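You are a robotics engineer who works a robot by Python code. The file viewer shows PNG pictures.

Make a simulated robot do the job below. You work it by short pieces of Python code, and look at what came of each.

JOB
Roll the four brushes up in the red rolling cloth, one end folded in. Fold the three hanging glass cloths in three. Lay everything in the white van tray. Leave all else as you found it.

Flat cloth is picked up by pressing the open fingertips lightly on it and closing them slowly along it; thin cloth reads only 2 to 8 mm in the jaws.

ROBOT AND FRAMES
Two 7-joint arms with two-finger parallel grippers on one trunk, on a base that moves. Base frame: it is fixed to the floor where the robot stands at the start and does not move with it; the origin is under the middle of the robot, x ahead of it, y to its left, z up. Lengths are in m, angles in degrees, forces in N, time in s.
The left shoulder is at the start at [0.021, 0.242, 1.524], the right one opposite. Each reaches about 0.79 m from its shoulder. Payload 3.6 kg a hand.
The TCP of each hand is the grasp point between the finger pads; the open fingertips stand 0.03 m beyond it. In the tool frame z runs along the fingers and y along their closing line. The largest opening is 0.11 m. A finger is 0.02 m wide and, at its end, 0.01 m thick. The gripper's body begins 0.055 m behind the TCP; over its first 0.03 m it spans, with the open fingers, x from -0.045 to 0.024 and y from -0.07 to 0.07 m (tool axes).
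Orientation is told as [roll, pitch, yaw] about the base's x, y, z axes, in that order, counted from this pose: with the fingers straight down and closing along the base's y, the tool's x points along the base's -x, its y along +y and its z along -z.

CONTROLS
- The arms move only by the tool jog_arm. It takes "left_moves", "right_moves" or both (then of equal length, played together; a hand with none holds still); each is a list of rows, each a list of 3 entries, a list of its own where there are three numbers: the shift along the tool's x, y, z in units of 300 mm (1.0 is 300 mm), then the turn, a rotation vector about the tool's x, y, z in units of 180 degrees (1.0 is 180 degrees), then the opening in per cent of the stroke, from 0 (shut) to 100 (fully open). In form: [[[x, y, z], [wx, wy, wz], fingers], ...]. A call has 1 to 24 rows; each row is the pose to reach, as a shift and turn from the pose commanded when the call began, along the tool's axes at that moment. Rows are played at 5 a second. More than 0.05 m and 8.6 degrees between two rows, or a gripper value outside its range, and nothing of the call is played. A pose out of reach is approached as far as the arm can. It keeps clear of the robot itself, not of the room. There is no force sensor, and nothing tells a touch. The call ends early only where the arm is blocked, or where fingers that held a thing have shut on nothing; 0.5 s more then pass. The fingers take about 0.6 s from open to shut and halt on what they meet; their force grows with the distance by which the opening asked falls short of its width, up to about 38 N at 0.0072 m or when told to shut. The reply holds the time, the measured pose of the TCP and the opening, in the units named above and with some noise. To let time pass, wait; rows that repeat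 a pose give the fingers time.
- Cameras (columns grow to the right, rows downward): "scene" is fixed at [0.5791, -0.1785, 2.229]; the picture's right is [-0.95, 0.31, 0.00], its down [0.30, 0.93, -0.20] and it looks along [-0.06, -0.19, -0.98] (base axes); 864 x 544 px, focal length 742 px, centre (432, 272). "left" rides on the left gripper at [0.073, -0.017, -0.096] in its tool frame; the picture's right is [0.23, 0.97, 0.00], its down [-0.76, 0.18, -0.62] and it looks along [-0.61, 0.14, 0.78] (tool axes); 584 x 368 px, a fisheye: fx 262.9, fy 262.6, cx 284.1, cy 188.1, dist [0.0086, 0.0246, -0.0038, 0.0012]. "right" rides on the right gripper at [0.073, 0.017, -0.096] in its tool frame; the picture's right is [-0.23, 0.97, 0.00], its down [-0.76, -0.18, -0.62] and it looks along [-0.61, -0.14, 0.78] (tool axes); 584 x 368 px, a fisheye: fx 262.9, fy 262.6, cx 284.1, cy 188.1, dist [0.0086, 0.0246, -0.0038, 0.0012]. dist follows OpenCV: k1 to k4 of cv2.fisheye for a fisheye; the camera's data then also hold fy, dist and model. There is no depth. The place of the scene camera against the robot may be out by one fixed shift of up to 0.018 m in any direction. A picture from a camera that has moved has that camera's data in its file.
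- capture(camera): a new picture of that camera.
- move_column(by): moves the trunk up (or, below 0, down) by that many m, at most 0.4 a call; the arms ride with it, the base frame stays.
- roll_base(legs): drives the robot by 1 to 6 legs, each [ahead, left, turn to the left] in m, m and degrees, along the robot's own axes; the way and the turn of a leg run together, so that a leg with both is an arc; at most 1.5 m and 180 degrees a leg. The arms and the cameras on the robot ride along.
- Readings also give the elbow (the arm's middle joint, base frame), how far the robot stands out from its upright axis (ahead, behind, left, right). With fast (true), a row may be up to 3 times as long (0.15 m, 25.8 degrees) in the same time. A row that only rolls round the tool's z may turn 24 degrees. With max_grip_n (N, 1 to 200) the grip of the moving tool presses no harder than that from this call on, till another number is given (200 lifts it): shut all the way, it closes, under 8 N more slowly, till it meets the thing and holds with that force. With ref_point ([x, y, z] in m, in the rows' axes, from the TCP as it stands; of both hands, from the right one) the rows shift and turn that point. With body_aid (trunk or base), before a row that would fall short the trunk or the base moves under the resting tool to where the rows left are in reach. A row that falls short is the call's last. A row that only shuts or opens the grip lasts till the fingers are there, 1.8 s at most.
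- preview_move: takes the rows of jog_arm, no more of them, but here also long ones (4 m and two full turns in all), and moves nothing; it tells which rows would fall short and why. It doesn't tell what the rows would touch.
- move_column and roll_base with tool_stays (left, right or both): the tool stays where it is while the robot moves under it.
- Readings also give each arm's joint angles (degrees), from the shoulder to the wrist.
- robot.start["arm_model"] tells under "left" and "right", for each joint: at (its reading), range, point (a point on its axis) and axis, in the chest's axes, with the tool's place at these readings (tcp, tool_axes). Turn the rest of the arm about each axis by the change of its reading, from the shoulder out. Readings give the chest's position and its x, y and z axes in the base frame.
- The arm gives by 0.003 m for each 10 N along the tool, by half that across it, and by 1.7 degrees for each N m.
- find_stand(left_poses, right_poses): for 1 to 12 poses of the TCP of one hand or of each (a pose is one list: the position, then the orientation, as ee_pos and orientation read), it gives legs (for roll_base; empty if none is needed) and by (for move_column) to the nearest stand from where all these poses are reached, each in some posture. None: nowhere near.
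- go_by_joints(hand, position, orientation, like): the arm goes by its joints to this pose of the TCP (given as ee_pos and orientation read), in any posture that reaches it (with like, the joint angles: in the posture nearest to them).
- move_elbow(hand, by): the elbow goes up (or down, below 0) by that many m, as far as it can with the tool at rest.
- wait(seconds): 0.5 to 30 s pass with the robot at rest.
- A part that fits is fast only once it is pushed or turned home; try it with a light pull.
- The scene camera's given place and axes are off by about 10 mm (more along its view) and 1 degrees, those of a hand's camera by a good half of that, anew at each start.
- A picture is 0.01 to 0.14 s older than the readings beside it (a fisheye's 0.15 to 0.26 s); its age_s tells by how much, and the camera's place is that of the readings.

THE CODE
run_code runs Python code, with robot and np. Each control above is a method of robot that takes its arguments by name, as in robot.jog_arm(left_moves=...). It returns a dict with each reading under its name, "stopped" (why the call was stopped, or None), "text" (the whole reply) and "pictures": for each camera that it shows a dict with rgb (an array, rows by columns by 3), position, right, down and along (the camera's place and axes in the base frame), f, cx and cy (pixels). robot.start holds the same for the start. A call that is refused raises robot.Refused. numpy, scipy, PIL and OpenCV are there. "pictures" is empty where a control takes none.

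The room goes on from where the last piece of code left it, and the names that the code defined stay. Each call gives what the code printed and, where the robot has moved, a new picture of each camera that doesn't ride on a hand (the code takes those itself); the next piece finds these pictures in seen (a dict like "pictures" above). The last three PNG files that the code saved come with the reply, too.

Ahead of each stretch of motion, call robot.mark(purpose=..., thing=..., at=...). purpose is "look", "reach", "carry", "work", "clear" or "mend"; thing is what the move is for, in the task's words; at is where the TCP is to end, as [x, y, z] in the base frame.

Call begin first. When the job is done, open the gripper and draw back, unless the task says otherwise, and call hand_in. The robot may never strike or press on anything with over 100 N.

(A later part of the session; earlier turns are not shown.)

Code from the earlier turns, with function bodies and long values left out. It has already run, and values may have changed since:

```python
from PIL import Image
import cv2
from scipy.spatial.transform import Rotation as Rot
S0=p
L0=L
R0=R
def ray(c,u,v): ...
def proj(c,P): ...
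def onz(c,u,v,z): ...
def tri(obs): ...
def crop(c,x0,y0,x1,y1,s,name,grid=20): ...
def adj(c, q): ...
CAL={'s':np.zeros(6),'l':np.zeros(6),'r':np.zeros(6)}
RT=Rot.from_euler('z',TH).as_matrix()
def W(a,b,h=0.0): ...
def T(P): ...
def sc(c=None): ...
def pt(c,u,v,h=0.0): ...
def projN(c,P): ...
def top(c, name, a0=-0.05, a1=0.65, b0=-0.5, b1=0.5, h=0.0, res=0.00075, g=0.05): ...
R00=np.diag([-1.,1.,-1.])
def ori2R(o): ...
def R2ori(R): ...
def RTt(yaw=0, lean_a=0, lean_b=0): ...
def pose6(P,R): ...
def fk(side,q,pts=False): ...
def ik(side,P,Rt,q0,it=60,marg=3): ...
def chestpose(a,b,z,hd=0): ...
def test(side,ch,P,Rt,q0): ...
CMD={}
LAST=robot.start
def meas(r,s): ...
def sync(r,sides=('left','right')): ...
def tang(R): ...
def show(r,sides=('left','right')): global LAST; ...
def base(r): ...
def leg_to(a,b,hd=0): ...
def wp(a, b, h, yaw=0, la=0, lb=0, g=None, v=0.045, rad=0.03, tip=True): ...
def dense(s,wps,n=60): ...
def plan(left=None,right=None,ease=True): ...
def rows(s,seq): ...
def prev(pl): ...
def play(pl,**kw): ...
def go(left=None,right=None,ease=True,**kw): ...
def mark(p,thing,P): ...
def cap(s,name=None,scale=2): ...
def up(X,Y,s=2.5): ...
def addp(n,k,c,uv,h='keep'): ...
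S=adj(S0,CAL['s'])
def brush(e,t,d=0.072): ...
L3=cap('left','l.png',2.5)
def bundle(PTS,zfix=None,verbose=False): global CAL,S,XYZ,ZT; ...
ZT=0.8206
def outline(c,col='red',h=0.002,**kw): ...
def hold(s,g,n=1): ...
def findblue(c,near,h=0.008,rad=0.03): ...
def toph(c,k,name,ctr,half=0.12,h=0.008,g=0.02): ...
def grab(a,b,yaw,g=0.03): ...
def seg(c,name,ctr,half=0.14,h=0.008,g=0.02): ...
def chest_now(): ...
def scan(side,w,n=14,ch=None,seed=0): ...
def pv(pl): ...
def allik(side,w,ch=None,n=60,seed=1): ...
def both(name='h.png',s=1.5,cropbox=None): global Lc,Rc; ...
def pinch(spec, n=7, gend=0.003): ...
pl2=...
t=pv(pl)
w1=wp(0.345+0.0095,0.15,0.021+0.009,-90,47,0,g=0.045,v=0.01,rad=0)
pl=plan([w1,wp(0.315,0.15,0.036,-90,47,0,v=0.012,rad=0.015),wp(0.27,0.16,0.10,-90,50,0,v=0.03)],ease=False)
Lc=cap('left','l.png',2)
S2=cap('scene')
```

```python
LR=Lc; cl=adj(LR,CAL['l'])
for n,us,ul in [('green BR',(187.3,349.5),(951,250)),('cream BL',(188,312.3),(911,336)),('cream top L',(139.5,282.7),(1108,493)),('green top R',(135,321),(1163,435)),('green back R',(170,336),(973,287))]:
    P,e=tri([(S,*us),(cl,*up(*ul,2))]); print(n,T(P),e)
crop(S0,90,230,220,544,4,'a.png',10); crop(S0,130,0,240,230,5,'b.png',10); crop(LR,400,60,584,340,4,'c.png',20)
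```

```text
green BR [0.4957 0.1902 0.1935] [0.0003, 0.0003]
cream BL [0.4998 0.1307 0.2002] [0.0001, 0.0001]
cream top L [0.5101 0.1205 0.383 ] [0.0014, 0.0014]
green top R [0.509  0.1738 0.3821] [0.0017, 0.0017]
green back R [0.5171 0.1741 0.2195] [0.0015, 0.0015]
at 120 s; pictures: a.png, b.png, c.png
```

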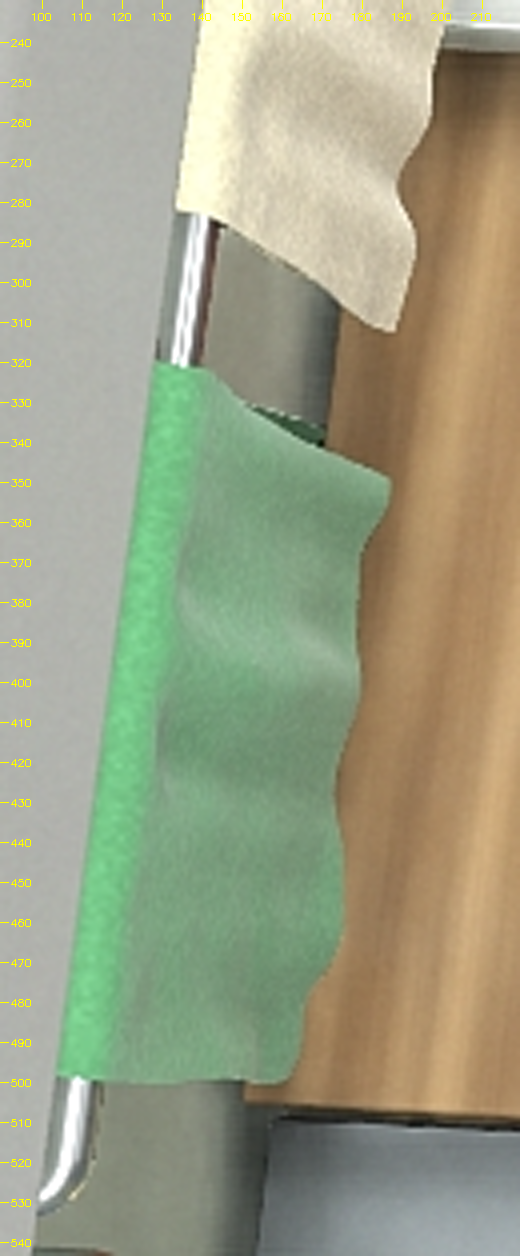

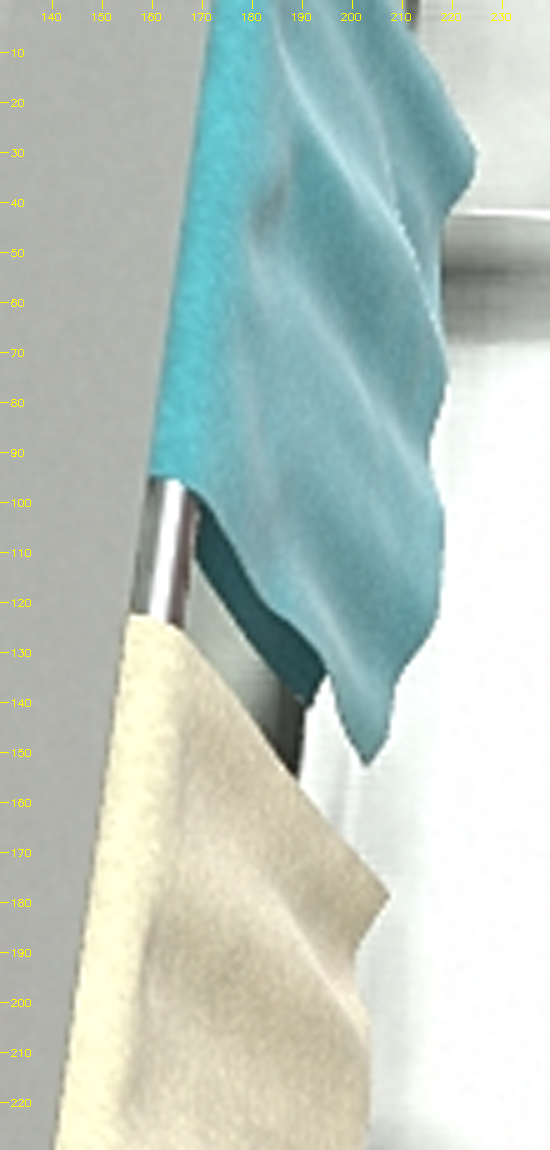

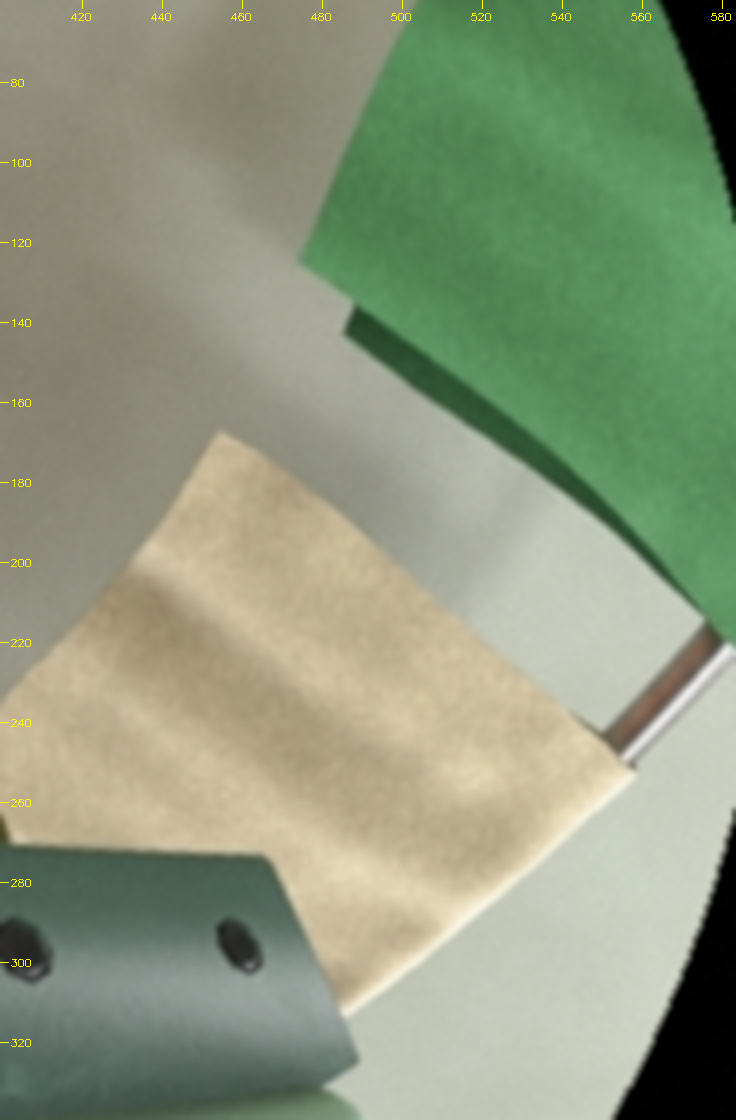

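```python
def onplane(c,u,v,axis,val):
    o,d=ray(c,u,v); o=T(o); d=RT.T@d; return o+d*(val-o[axis])/d[axis]
for n,uv in dict(gTL=(109,499),gTR=(135,321),cTL=(140,283),cTR=(160.5,123),tTL=(164,95)).items(): print(n,onplane(S,*uv,2,0.384))
for n,uv in dict(gBL=(160,500.5),gBR=(187.3,349.5),cBL=(188,312.3),cBR=(207.5,178.5),tBL=(203.5,152.5),tBR=(224.5,29)).items(): print(n,onplane(S,*uv,2,0.197))
print('box top',onplane(S,300,14,2,0.06),onplane(S,335,13,2,0.06),'box foot',onplane(S,303,35,2,0),onplane(S,337,34,2,0),'bottle foot',onplane(S,268,22,2,0))
for n,uv,h in [('in NL',(315,238),.05),('in NR',(330,47),.05),('floor R',(290,56.5),0.003),('far rim',(191,150),.05),('far floor',(199,160),.003),('left rim',(220,236),.05),('right rim',(230,43),.05)]: print(n,onplane(S,*uv,2,h))
Rc=cap('right'); cr=adj(Rc,CAL['r']); im=Rc['rgb'].copy()
for a in [-0.15,-0.10,-0.05,0.0]:
    for h in np.arange(-0.3,0.2,0.05):
        u,v=proj(cr,W(a,0.043,h)); cv2.circle(im,(int(u),int(v)),1,(255,0,0) if abs(h)<1e-3 else (255,255,0),-1)
c=dict(Rc); c['rgb']=im; crop(c,360,0,584,300,4,'a.png',0)
im=L3['rgb'].copy(); cl=adj(L3,CAL['l'])
for a in [-0.15,-0.10,-0.05,0.0]:
    for h in np.arange(-0.3,0.2,0.05):
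        u,v=proj(cl,W(a,0.043,h)); cv2.circle(im,(int(u),int(v)),1,(255,0,0) if abs(h)<1e-3 else (255,255,0),-1)
c=dict(L3); c['rgb']=im; crop(c,0,0,260,330,3.5,'b.png',0)
print(onplane(S,549,277,1,0.043))
```

```text
gTL [0.509 0.405 0.384]
gTR [0.508  0.1724 0.384 ]
cTL [0.5085 0.1197 0.384 ]
cTR [ 0.5117 -0.1155  0.384 ]
tTL [ 0.5124 -0.159   0.384 ]
gBL [0.5072 0.4231 0.197 ]
gBR [0.4945 0.1902 0.197 ]
cBL [0.501  0.1303 0.197 ]
cBR [ 0.4967 -0.0977  0.197 ]
tBL [ 0.509  -0.1434  0.197 ]
tBR [ 0.5    -0.3746  0.197 ]
box top [ 0.4015 -0.4929  0.06  ] [ 0.3328 -0.499   0.06  ] box foot [ 0.4046 -0.4816  0.    ] [ 0.3353 -0.4878  0.    ] bottle foot [ 0.4792 -0.5067 -0.    ]
in NL [ 0.3329 -0.0423  0.05  ]
in NR [ 0.3382 -0.4307  0.05  ]
floor R [ 0.4258 -0.4306  0.003 ]
far rim [ 0.5842 -0.2015  0.05  ]
far floor [ 0.583  -0.1992  0.003 ]
left rim [ 0.5094 -0.0361  0.05  ]
right rim [ 0.5354 -0.428   0.05  ]
[-0.0778  0.043   0.2162]
at 120 s; pictures: a.png, b.png
```

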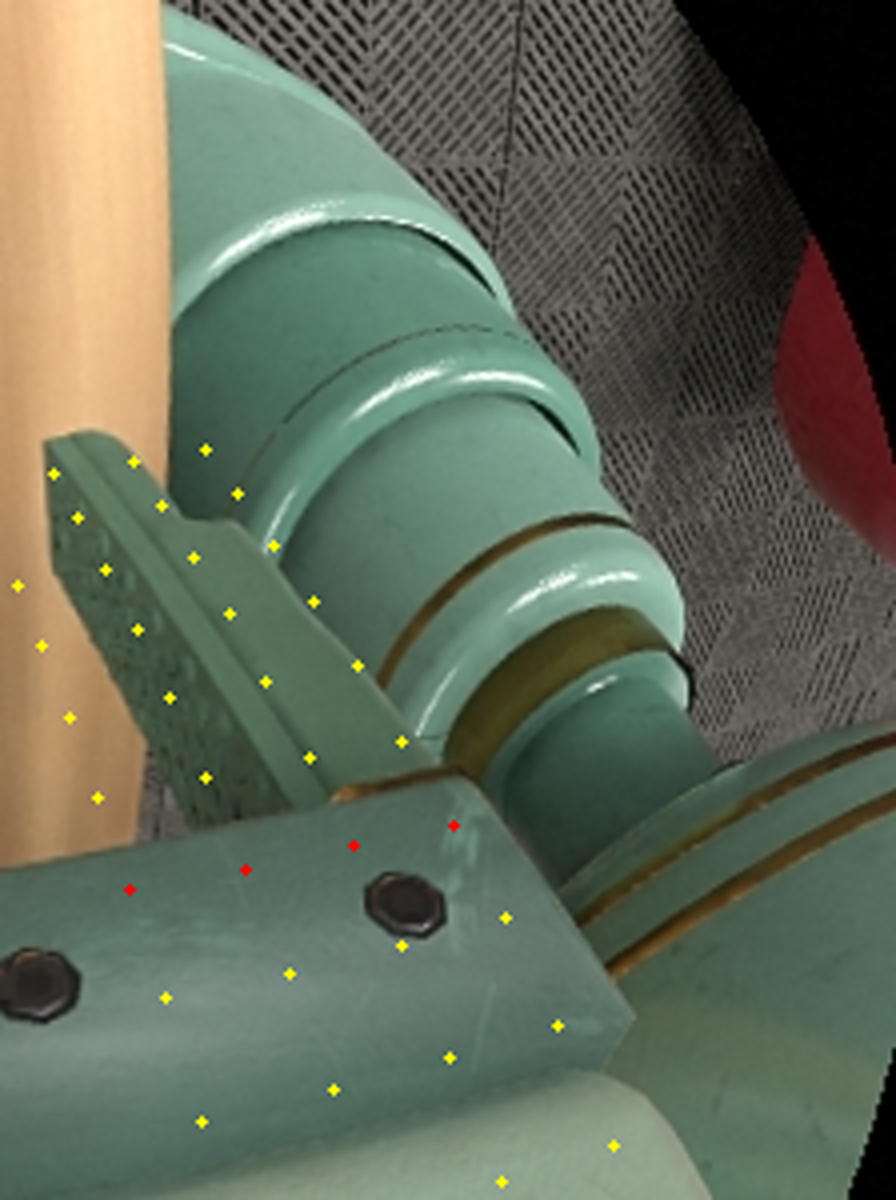

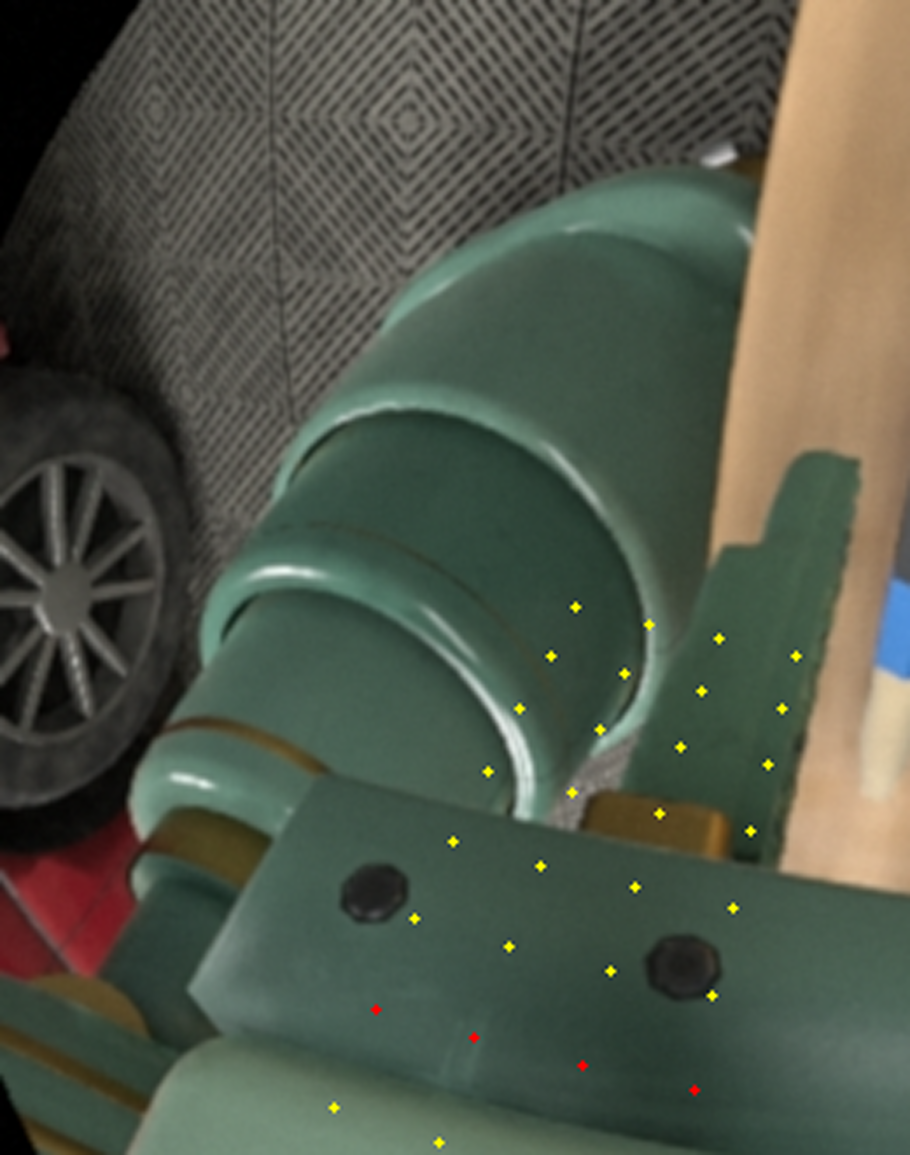

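```python
def markfloor(c,k,name,box,s):
    cc=adj(c,CAL[k]); im=cv2.resize(np.clip(c['rgb'].astype(float)**0.7*5.5,0,255).astype(np.uint8),None,fx=s,fy=s,interpolation=cv2.INTER_CUBIC)
    for a in [-0.1,0,0.1,0.2,0.3]:
        for b in np.arange(-0.7,0.71,0.1):
            u,v=(proj(cc,W(a,b,-ZT))+.5)*s; cv2.circle(im,(int(u),int(v)),2,(255,0,0) if a==0 else (255,255,0),-1)
            if a==-0.1: cv2.putText(im,'%.1f'%b,(int(u)-10,int(v)-5),0,0.4,(255,255,0),1)
    x0,y0,x1,y1=[int(x*s) for x in box]; Image.fromarray(im[y0:y1,x0:x1]).save(name)
markfloor(R0,'r','a.png',(0,0,584,190),3); markfloor(L0,'l','b.png',(0,0,450,200),3.5)
```

```text
at 120 s; pictures: a.png, b.png
```

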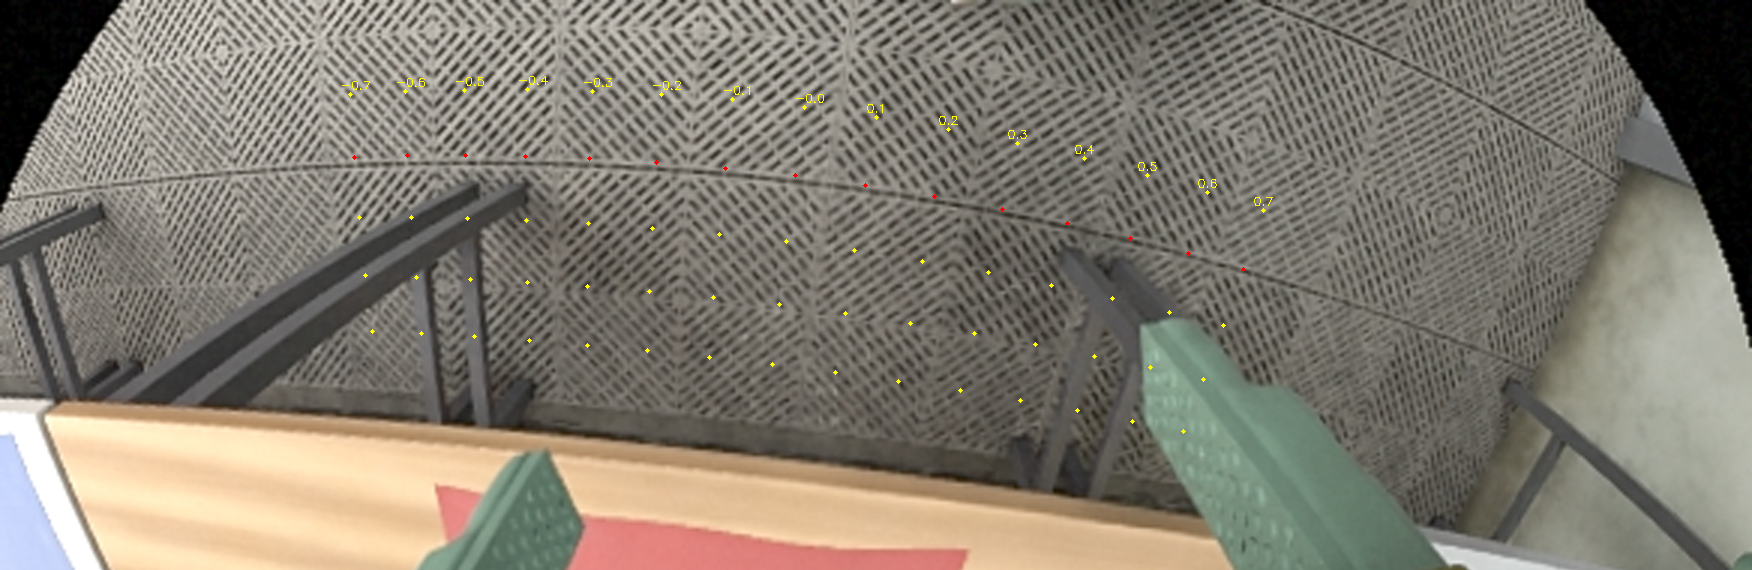

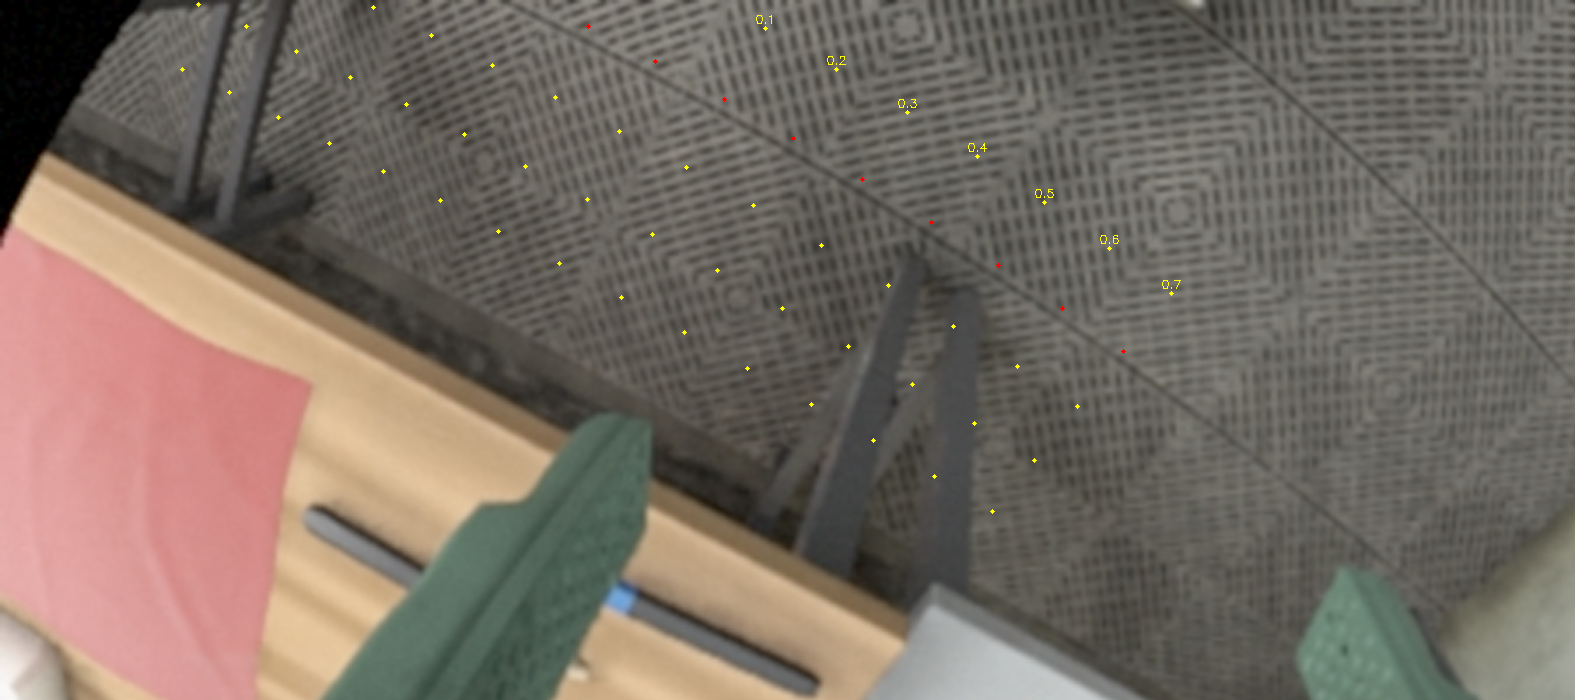

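```python
def Rg(side,pitch,inw):
    sg=-1 if side=='left' else 1
    return RT@Rot.from_euler('y',-pitch,degrees=True).as_matrix()@Rot.from_euler('x',sg*inw,degrees=True).as_matrix()@R00
def wg(side,a,b,h,pitch,inw,g=None,v=0.04,rad=0.03,back=0.0):
    Rm=Rg(side,pitch,inw); return dict(P=W(a,b,h)-(0.03+back)*Rm[:,2],R=Rm,g=g,v=v,rad=rad)
C0,Rc0=chest_now(); bx=T([*LAST['robot x, y, heading'][:2],0])
def chest_at(a,b): return C0+RT@np.array([a-bx[0],b-bx[1],0]),Rc0
ch=chest_at(-0.215,-0.25)
for side,bg,bt in (('left',-0.165,-0.133),('right',-0.372,-0.34)):
    q=np.array(LAST[side+'_joint angles'])
    for nm,a,b,h,pi,inw,bk in [('pre',0.505,bg,0.31,90,50,0.08),('grasp',0.51,bg,0.31,90,50,0),('up',0.42,bg,0.42,90,45,0),('off',0.33,bg,0.50,75,42,0),('hang',0.36,bt,0.31,45,35,0),('far',0.49,bt,0.125,42,32,0),('final',0.372,bt,0.015,3,28,0)]:
        w=wg(side,a,b,h,pi,inw,back=bk); q,e=test(side,ch,w['P'],w['R'],q); print(side,nm,np.round(q),round(e,4),T(ch[0]+ch[1]@fk(side,q,True)[2][3]))
```

```text
left pre [ 46.  30. -30.  76. 124. -40. -58.] 0.0001 [0.0336 0.1331 0.27  ]
left grasp [ 56.  16. -31.  56. 123. -42. -65.] 0.0002 [0.0854 0.0616 0.2923]
left up [ 61.  40. -51.  99.  68. -21.   9.] 0.0002 [0.0543 0.1725 0.3391]
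left off [ 69.  44. -42. 120.  72. -60.  53.] 0.0002 [0.056  0.1922 0.3801]
left hang [ 61.  45. -51. 108.  82. -66.  56.] 0.0001 [0.0418 0.1914 0.3471]
left far [ 59.  19. -52.  50.  88. -47.   8.] 0.0001 [0.0907 0.067  0.3031]
left final [ 60.  14. -58.  37. 103. -78.  31.] 0.0001 [0.0946 0.0379 0.2979]
right pre [ 44.  31. -25.  74. 126. -46. -58.] 0.0 [ 0.0286 -0.6433  0.2686]
right grasp [ 55.  18. -27.  55. 124. -47. -65.] 0.0001 [ 0.0819 -0.5773  0.2921]
right up [ 59.  43. -47.  99.  82. -22.  -4.] 0.0001 [ 0.0409 -0.6921  0.3376]
right off [ 69.  50. -42. 120.  77. -55.  48.] 0.0 [ 0.034  -0.7227  0.3893]
right hang [ 64.  41. -55. 107.  78. -66.  61.] 0.0001 [ 0.058  -0.6797  0.349 ]
right far [ 61.  16. -56.  49.  86. -44.  12.] 0.0001 [ 0.0971 -0.5572  0.3073]
right final [ 61.  10. -61.  35. 102. -75.  32.] 0.0001 [ 0.099  -0.5235  0.3008]
at 120 s; pictures: none, as the robot has not moved
```

```python
def drive(a,b,hd=0,**kw):
    lg=leg_to(a,b,hd); r=robot.roll_base(legs=[lg],**kw); sync(r); show(r); base(r); return r
mark('reach','teal glass cloth',W(0.27,-0.13,0.12)); r=drive(-0.215,-0.255)
Lw=[wg('left',0.33,-0.11,0.20,70,25,g=0.04,rad=0.06),wg('left',0.505,-0.165,0.305,85,50,g=0.034,back=0.10)]
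Rw=[wg('right',0.28,-0.47,0.20,45,30,g=0.06,rad=0.06),wg('right',0.505,-0.375,0.305,85,50,g=0.034,back=0.10)]
pl=plan(Lw,Rw); t=pv(pl); print(len(pl['left']),t)
if t.startswith('every'):
    mark('reach','teal glass cloth',pl['left'][-1][0]); r=play(pl)
    LA=cap('left','l.png',2.5); RA=cap('right','r.png',2.5)
```

```text
left T [ 0.2648 -0.1414  0.1191] ang [-90.6  50.2  -0.7] w 0.0451 | meas-cmd mm [0. 0. 0.] deg [0. 0. 0.] q [27, 26, -54, 112, 18, -91, -3]
right T [ 0.1355 -0.5244  0.1421] ang [89.8  0.2  8. ] w 0.0998 | meas-cmd mm [0. 0. 0.] deg [0. 0. 0.] q [46, 64, -60, 123, 100, -98, -6]
base T [-0.2185 -0.2581] hd -0.5 chest [-0.1895 -0.2574  0.4628] 1.2834 out [0.53, 0.29, 0.43, 0.58] t 122.7
18 every row is in reach
left T [ 0.4219 -0.0662  0.3125] ang [-83.6  39.8 -85.9] w 0.0333 | meas-cmd mm [ 0.1 -0.8  0.2] deg [ 0.  -0.1 -0. ] q [45, 36, -31, 80, 123, -40, -48]
right T [ 0.4218 -0.4749  0.3123] ang [83.4 39.7 85.7] w 0.0336 | meas-cmd mm [ 0.  -0.4  0. ] deg [-0.1  0.1  0.1] q [45, 35, -27, 77, 125, -46, -49]
at 127 s; pictures: scene, l.png, r.png
```

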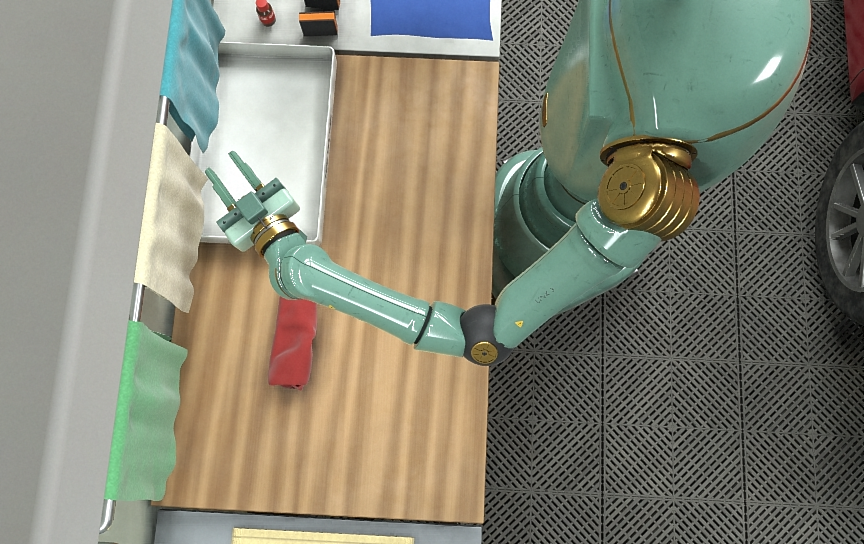

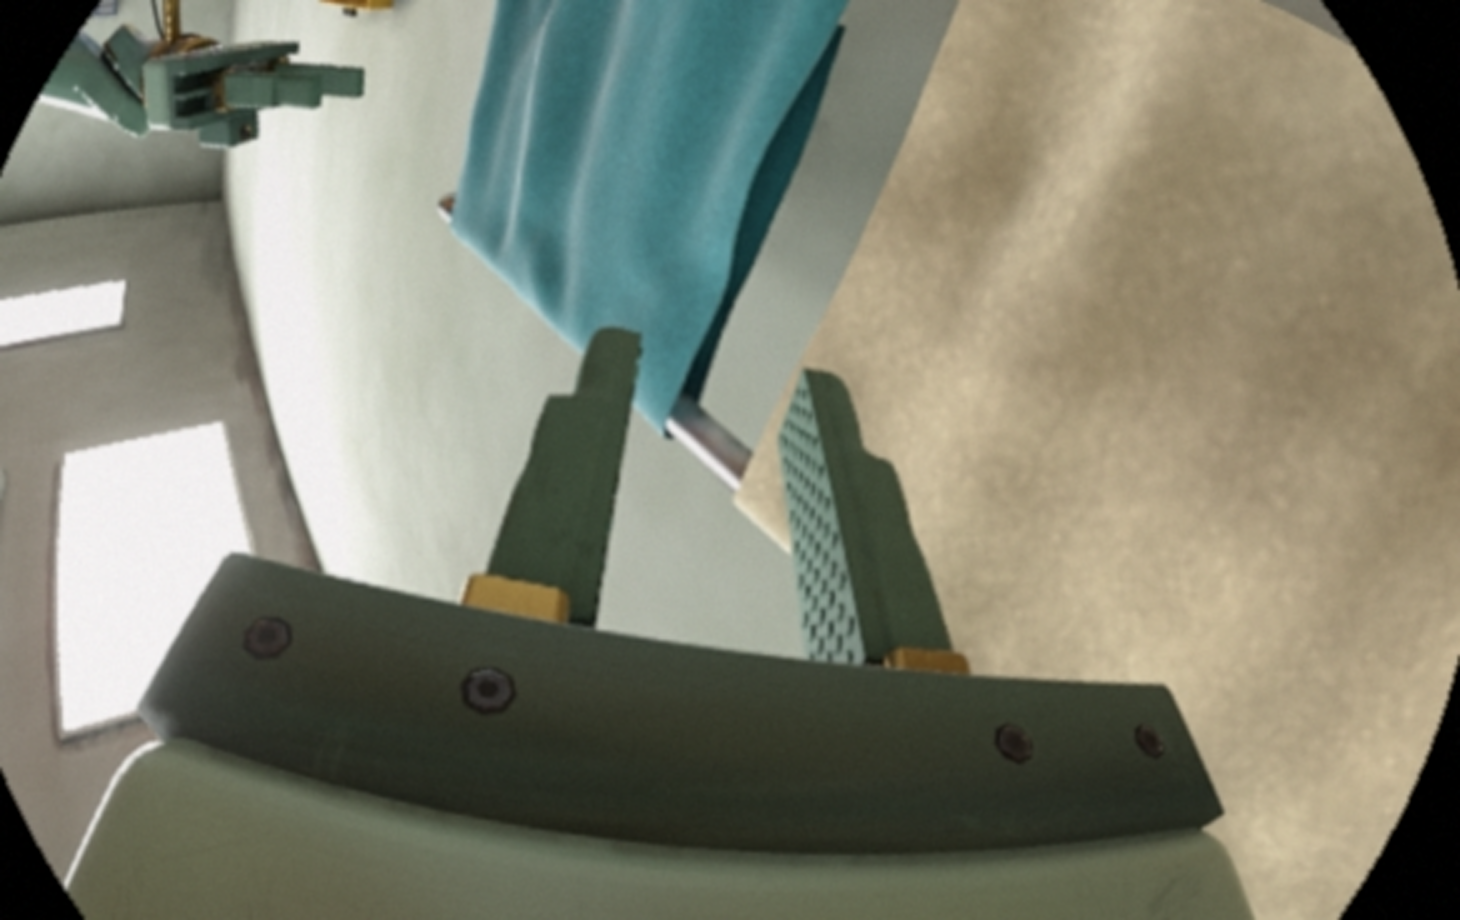

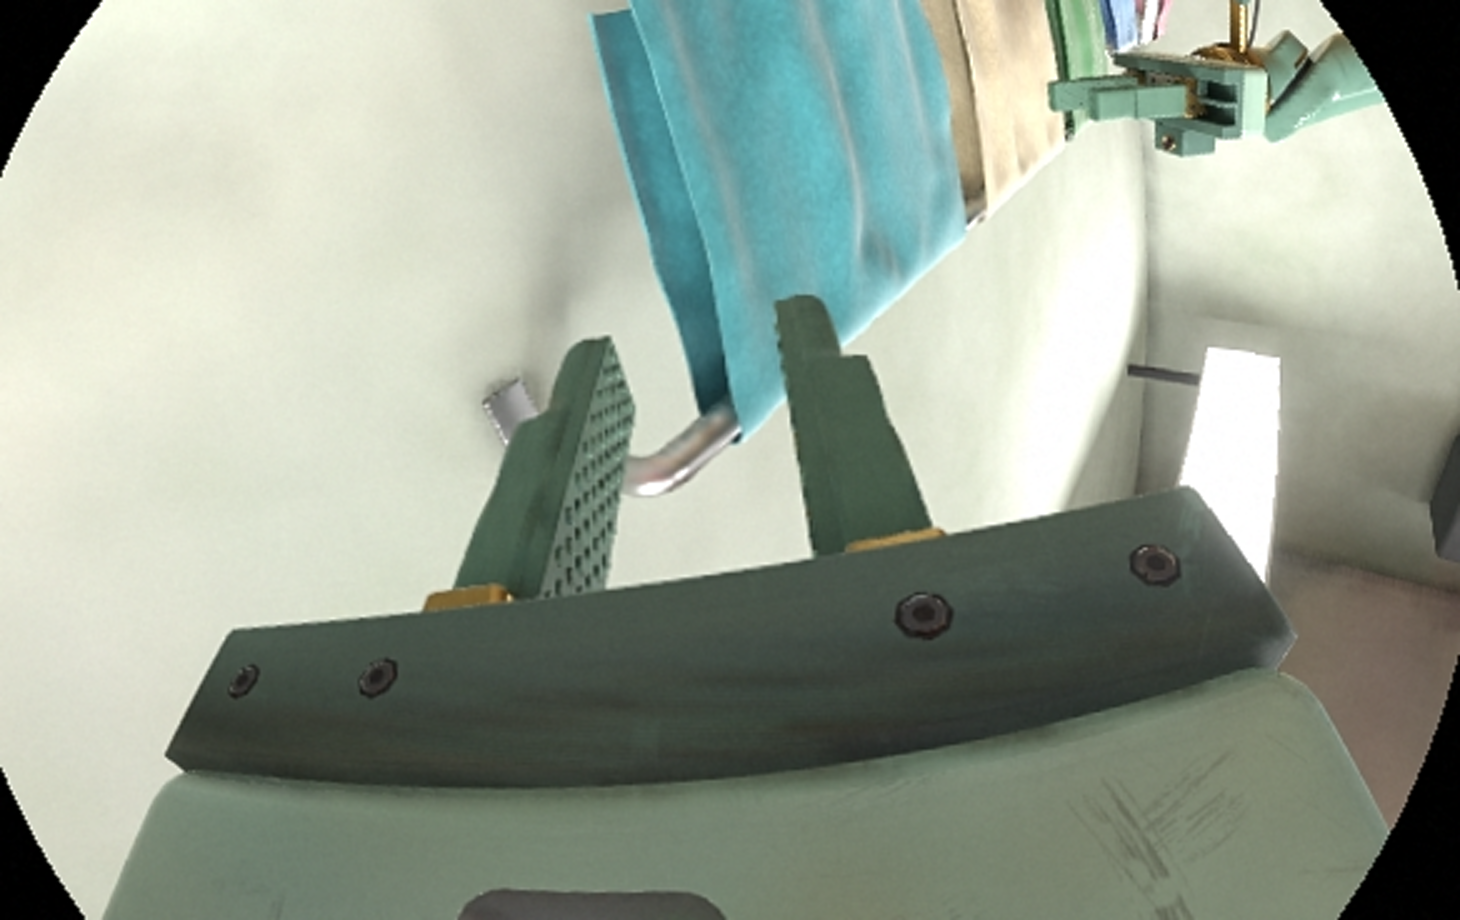

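```python
def curve(c,pts,s=None,n=200):
    p=np.array([up(x,y,s) if s else (x,y) for x,y in pts],float); t=np.r_[0,np.cumsum(np.linalg.norm(np.diff(p,axis=0),axis=1))]
    tt=np.linspace(0,t[-1],n); R_=[ray(c,np.interp(x,t,p[:,0]),np.interp(x,t,p[:,1])) for x in tt]
    return T(R_[0][0]),np.array([RT.T@d for _,d in R_])
def edge3d(c1,c2):
    # for each ray of curve 1 the best meeting ray of curve 2
    (o1,D1),(o2,D2)=c1,c2; out=[]; bl=o2-o1
    for d in D1:
        nrm=np.cross(d,bl); f=D2@nrm; i=np.where(f[:-1]*f[1:]<=0)[0]
        if not len(i): continue
        i=i[0]; w=f[i]/(f[i]-f[i+1]+1e-15); e=D2[i]*(1-w)+D2[i+1]*w
        s,u=np.linalg.lstsq(np.c_[d,-e],bl,rcond=None)[0]; out.append(o1+s*d)
    return np.array(out)
def at_h(E,hs=(0.24,0.27,0.29,0.31,0.33,0.36)):
    E=E[np.argsort(E[:,2])]; return '  '.join('h%.2f:(%.4f,%.4f)'%(h,np.interp(h,E[:,2],E[:,0]),np.interp(h,E[:,2],E[:,1])) for h in hs if E[0,2]<=h<=E[-1,2])
cl=adj(LA,CAL['l']); cr=adj(RA,CAL['r']); SA=cap('scene')
LfL=curve(cl,[(668,425),(700,350),(725,290),(735,240),(750,185),(780,125),(820,55),(848,0)],2.5)
LbL=curve(cl,[(698,402),(715,350),(740,295),(790,175),(825,85),(843,28)],2.5)
LfR=curve(cl,[(453,220),(465,160),(478,95),(490,40),(497,0)],2.5)
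RfR=curve(cr,[(738,430),(725,370),(712,280),(690,195),(662,110),(632,0)],2.5)
RfL=curve(cr,[(967,225),(958,160),(945,90),(918,0)],2.5)
SfL=curve(S,[(168,97),(175,108),(182,119),(188,124),(195,133),(198,144),(203.5,152.5)])
SbL=curve(S,[(165,106),(169,112),(178,124),(190,141)])
print('left front  L+S',at_h(edge3d(LfL,SfL))); print('left front  L+R',at_h(edge3d(LfL,RfL))); print('left back L+S',at_h(edge3d(LbL,SbL)))
print('right front R+L',at_h(edge3d(RfR,LfR)))
print('back corner left',T(tri([(cl,*up(843,28)),(S,191,141)])[0]), 'top right',T(tri([(cl,*up(452,230)),(cr,*up(741,441))])[0]),'top left',T(tri([(cl,*up(667,436)),(cr,*up(966,238))])[0]))
print('back corner right',[onplane(cr,*up(590,15),0,a) for a in (0.515,0.52,0.525)])
for s in ('left',):
    P,Rm=CMD[s]; print([proj(S,P+Rm@[-0.01,y,0.03]).round(1) for y in (-0.0167,0.0167)])
crop(SA,150,90,290,230,7,'a.png',10)
```

```text
left front  L+S h0.24:(0.5097,-0.1540)  h0.27:(0.5313,-0.1794)  h0.29:(0.5333,-0.1838)  h0.31:(0.5238,-0.1729)  h0.33:(0.5142,-0.1620)  h0.36:(0.5142,-0.1648)
left front  L+R h0.24:(0.5082,-0.1527)  h0.27:(0.5047,-0.1557)  h0.29:(0.5031,-0.1553)  h0.31:(0.5039,-0.1535)  h0.33:(0.5039,-0.1532)  h0.36:(0.5035,-0.1557)
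left back L+S h0.24:(0.5381,-0.1697)  h0.27:(0.5363,-0.1690)  h0.29:(0.5372,-0.1707)  h0.31:(0.5368,-0.1717)
right front R+L h0.24:(0.5006,-0.3826)  h0.27:(0.5019,-0.3828)  h0.29:(0.5018,-0.3828)  h0.31:(0.5021,-0.3839)  h0.33:(0.5027,-0.3861)  h0.36:(0.5038,-0.3910)
back corner left [ 0.5232 -0.1557  0.2197] top right [ 0.5043 -0.393   0.385 ] top left [ 0.5049 -0.1577  0.3852]
back corner right [array([ 0.515 , -0.3872,  0.2206]), array([ 0.52  , -0.3829,  0.2197]), array([ 0.525 , -0.3785,  0.2187])]
[array([227.8, 152.7]), array([209.9, 165.7])]
at 127 s; pictures: a.png
```

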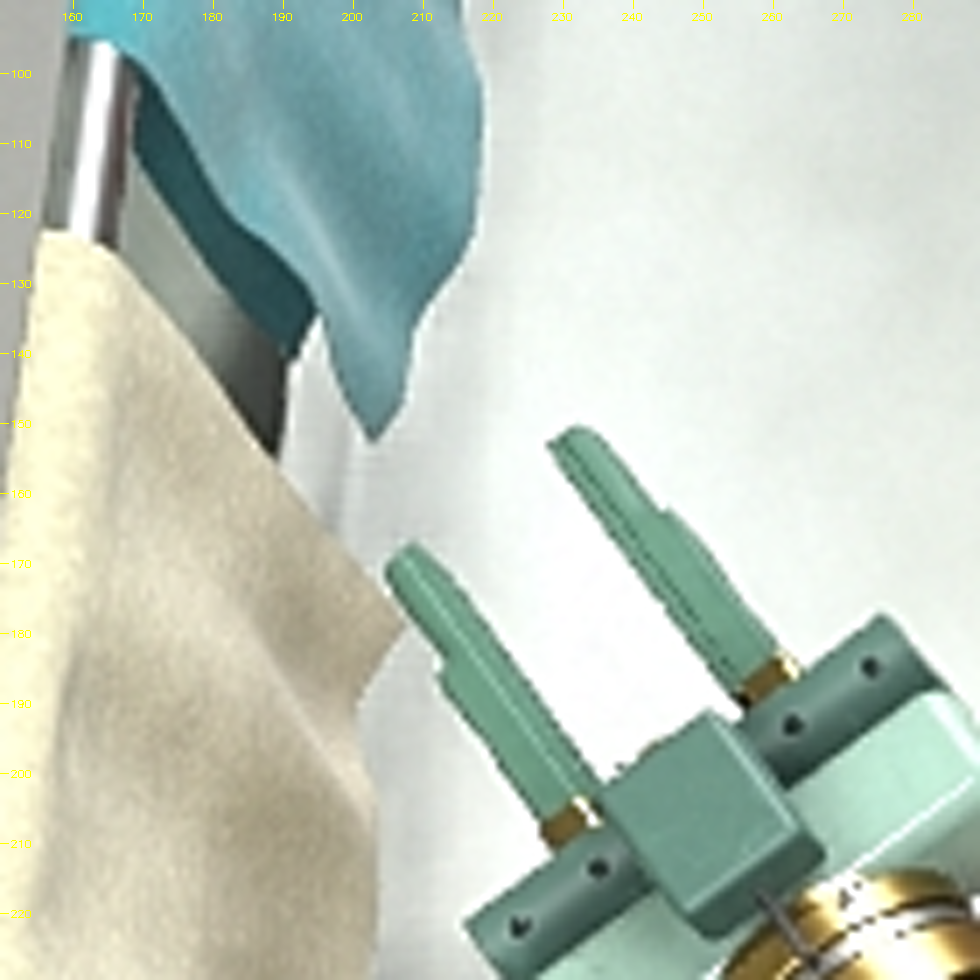

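```python
def grasp_pose(side,E,clear,ins,g,pitch=85,inw=50,**kw):
    # rear pad passes 'clear' outside the edge E (bench coords), fingertips go 'ins' past it
    Rm=Rg(side,pitch,inw); sg=1 if side=='left' else -1
    tip=W(*E)+sg*Rm[:,1]*(clear-g/2)+Rm[:,2]*ins
    d=dict(P=tip-0.03*Rm[:,2],R=Rm,g=g,v=0.02,rad=0.01); d.update(kw); return d
EL=(0.504,-0.1535,0.311); ER=(0.502,-0.384,0.311)
pl=plan([grasp_pose('left',EL,0.004,-0.02,0.03,v=0.025)],[grasp_pose('right',ER,0.004,-0.02,0.03,v=0.025)])
mark('reach','teal glass cloth',pl['left'][-1][0]); r=play(pl)
def sideview(name,marks={},box=(170,0,410,230),s=3.6):
    ims=[]; out=[]
    for sd in ('left','right'):
        c=cap(sd); out.append(c); cc=adj(c,CAL[sd[0]]); P,Rm=meas(LAST,sd); sg=1 if sd=='left' else -1; g=LAST[sd+'_width']
        im=cv2.resize(c['rgb'],None,fx=s,fy=s,interpolation=cv2.INTER_CUBIC)
        for z in np.arange(0.03,0.09,0.01):
            for x in (-0.01,0.01):
                u,v=(proj(cc,P+Rm@[x,sg*g/2,z])+.5)*s; cv2.circle(im,(int(u),int(v)),2,(255,255,0),-1)
        for E in marks.get(sd,[]):
            u,v=(proj(cc,W(*E))+.5)*s; cv2.circle(im,(int(u),int(v)),4,(255,0,0),1)
        x0,y0,x1,y1=[int(x*s) for x in box]; ims.append(im[y0:y1,x0:x1])
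    Image.fromarray(np.hstack(ims)).save(name); return out
LB,RB=sideview('h.png',{'left':[EL],'right':[ER]})
```

```text
left T [ 0.4637 -0.1232  0.3151] ang [-83.6  39.8 -86. ] w 0.0304 | meas-cmd mm [ 0.1 -0.9  0.6] deg [-0.1 -0.1  0. ] q [53, 25, -35, 69, 118, -39, -50]
right T [ 0.4618 -0.4156  0.3145] ang [83.2 39.7 85.5] w 0.0304 | meas-cmd mm [ 0.2 -0.3 -0. ] deg [-0.1  0.2  0.1] q [52, 25, -31, 67, 119, -44, -50]
at 128 s; pictures: scene, h.png
```

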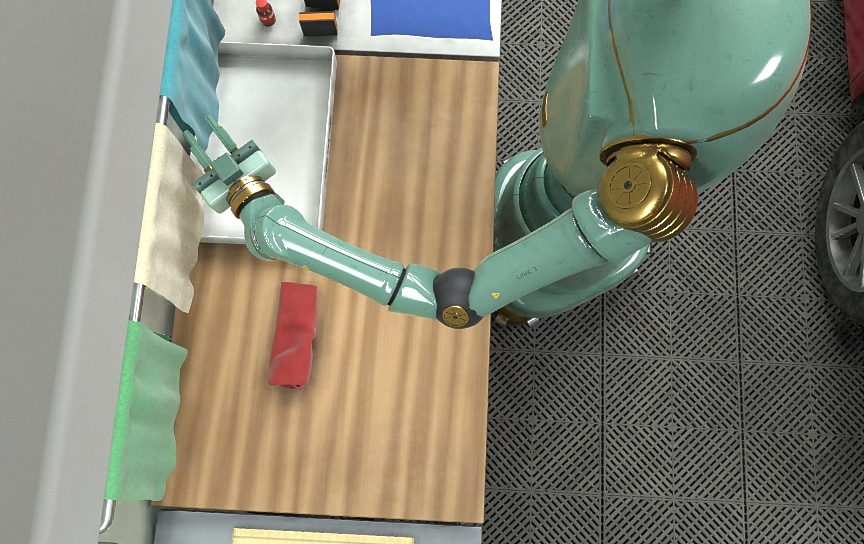

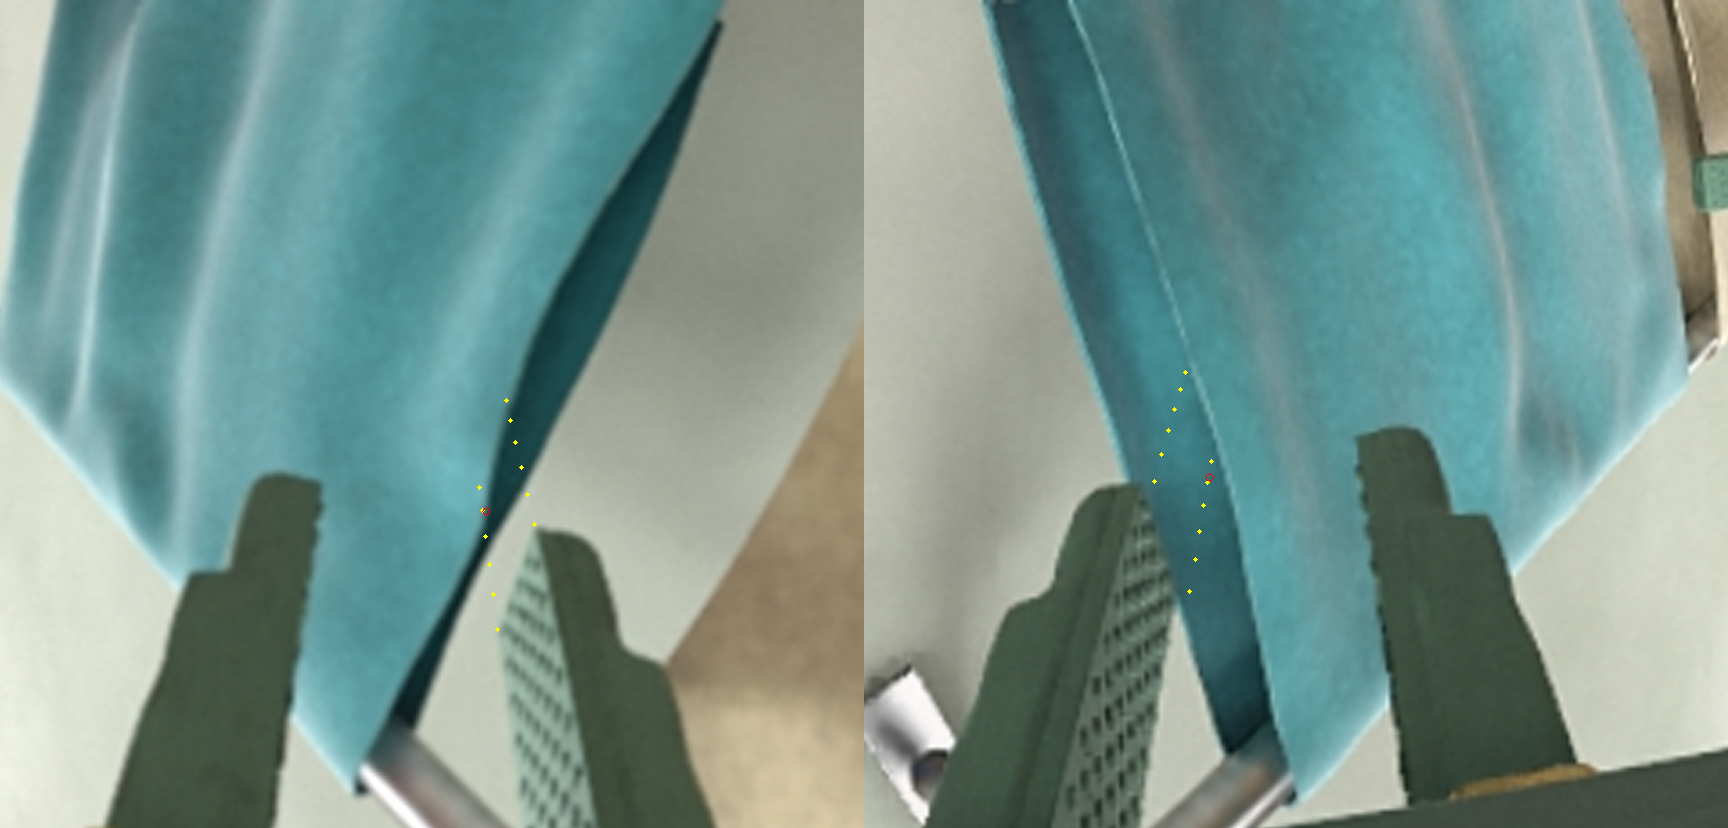

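```python
def sv(X,Y,side,box=(170,0,410,230),s=3.6):
    X=X-(0 if side=='left' else int(box[2]*s)-int(box[0]*s)); return ((X+int(box[0]*s)+.5)/s-.5,(Y+int(box[1]*s)+.5)/s-.5)
cr=adj(RB,CAL['r']); cl=adj(LB,CAL['l'])
RfR2=curve(cr,[sv(x,y,'right') for x,y in [(1295,790),(1265,660),(1238,520),(1215,430),(1170,290),(1120,130),(1072,0)]])
print('right',at_h(edge3d(RfR2,LfR)))
LfL2=curve(cl,[sv(x,y,'left') for x,y in [(358,775),(420,655),(470,565),(487,512),(505,410),(550,295),(620,180),(715,25)]])
print('left',at_h(edge3d(LfL2,RfL)))
```

```text
right h0.24:(0.4994,-0.3799)  h0.27:(0.5005,-0.3795)  h0.29:(0.5006,-0.3801)  h0.31:(0.5008,-0.3810)  h0.33:(0.5015,-0.3832)  h0.36:(0.5023,-0.3875)
left h0.24:(0.5082,-0.1529)  h0.27:(0.5043,-0.1566)  h0.29:(0.5027,-0.1562)  h0.31:(0.5040,-0.1533)  h0.33:(0.5038,-0.1535)  h0.36:(0.5030,-0.1568)
at 128 s; pictures: none, as the robot has not moved
```

```python
ER=(0.5008,-0.380,0.311)
pl=plan([grasp_pose('left',EL,0.0035,0.007,0.03,v=0.012,rad=0.004),grasp_pose('left',EL,0.001,0.017,0.03,v=0.006)],
        [grasp_pose('right',ER,0.004,0.0,0.03,v=0.012,rad=0.004),grasp_pose('right',ER,0.003,0.017,0.03,v=0.006)])
mark('reach','teal glass cloth',pl['left'][-1][0]); r=play(pl)
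LB,RB=sideview('h.png')
```

```text
left T [ 0.4858 -0.1526  0.3127] ang [-83.6  39.8 -86. ] w 0.0304 | meas-cmd mm [ 0.8 -0.   0. ] deg [-0.1 -0.1  0. ] q [56, 19, -34, 60, 118, -40, -53]
right T [ 0.484  -0.383   0.3123] ang [83.4 39.7 85.6] w 0.0304 | meas-cmd mm [ 0.7 -0.8 -0.2] deg [-0.1  0.1  0.1] q [56, 18, -31, 58, 118, -44, -53]
at 130 s; pictures: scene, h.png
```

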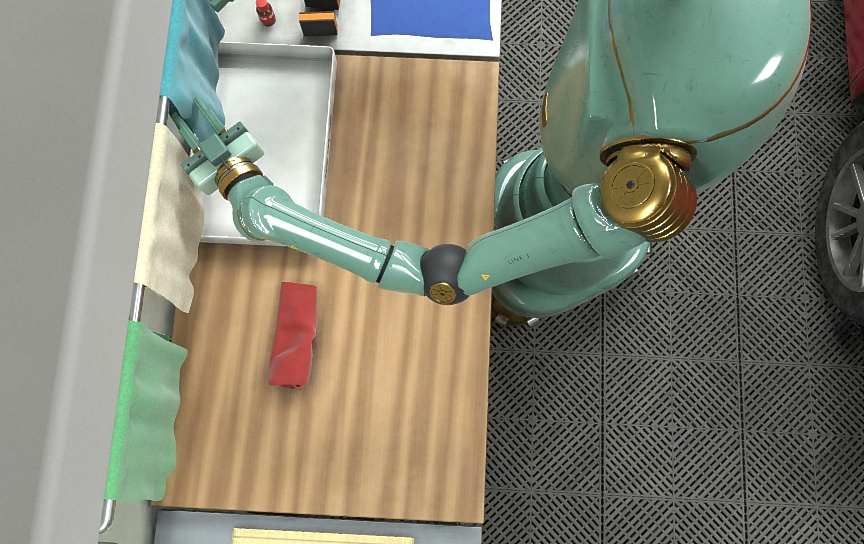

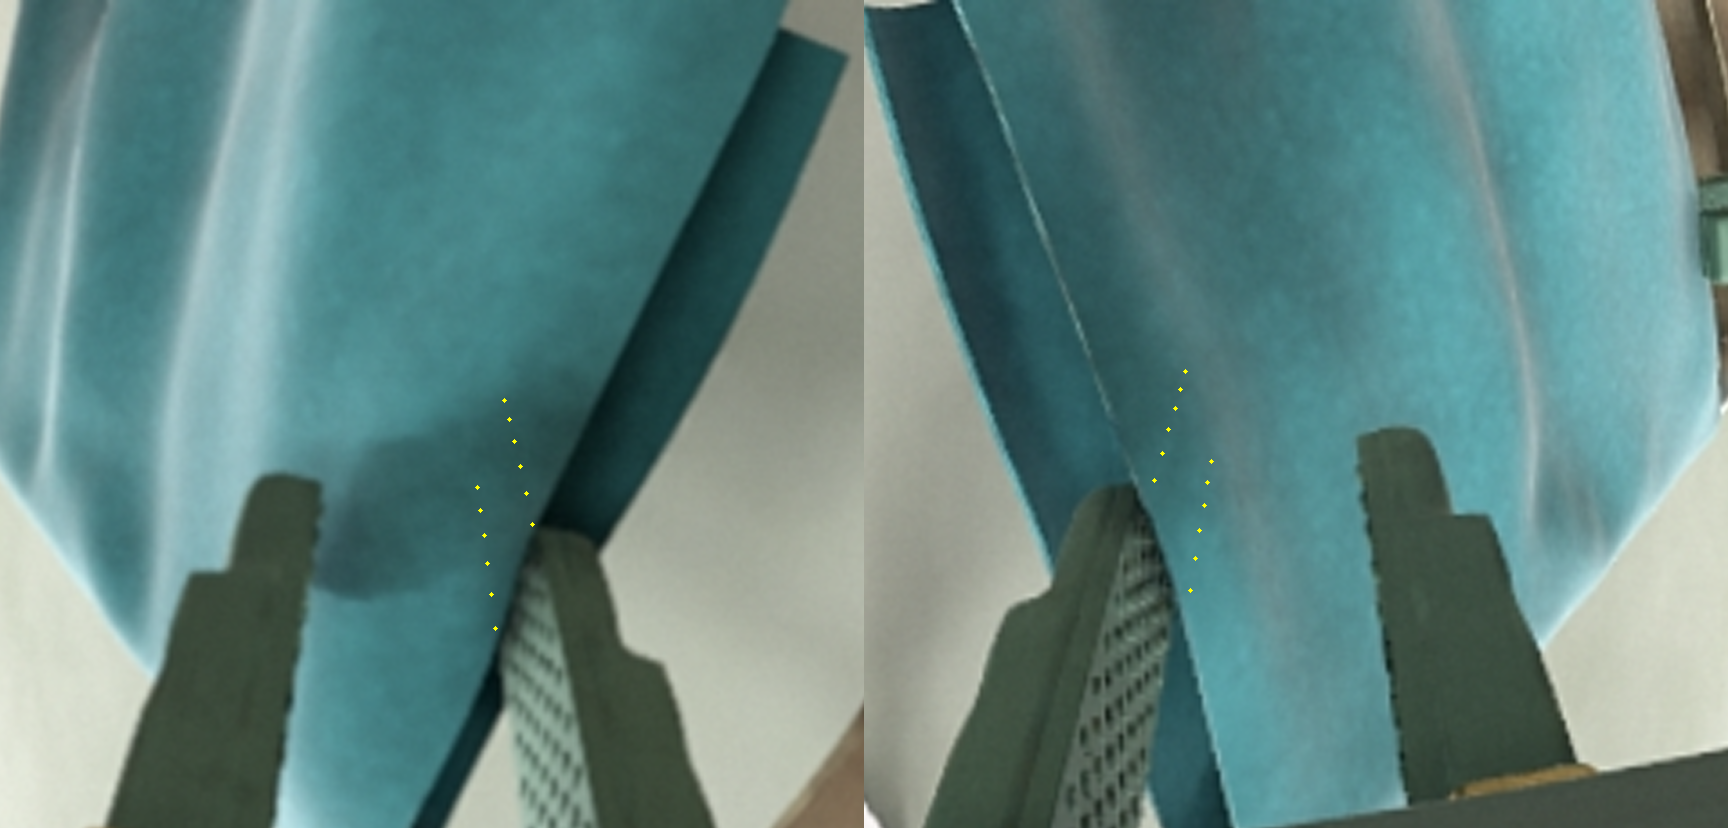

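```python
SB=cap('scene'); crop(SB,150,70,240,170,10,'a.png',10)
Image.fromarray(np.hstack([cv2.resize(LB['rgb'][20:200,80:260],None,fx=5,fy=5,interpolation=cv2.INTER_CUBIC),cv2.resize(RB['rgb'][0:180,320:500],None,fx=5,fy=5,interpolation=cv2.INTER_CUBIC)])).save('b.png')
Image.fromarray(np.hstack([cv2.resize(LB['rgb'][110:230,260:380],None,fx=7,fy=7,interpolation=cv2.INTER_CUBIC),cv2.resize(RB['rgb'][95:215,190:310],None,fx=7,fy=7,interpolation=cv2.INTER_CUBIC)])).save('c.png')
```

```text
at 130 s; pictures: a.png, b.png, c.png
```

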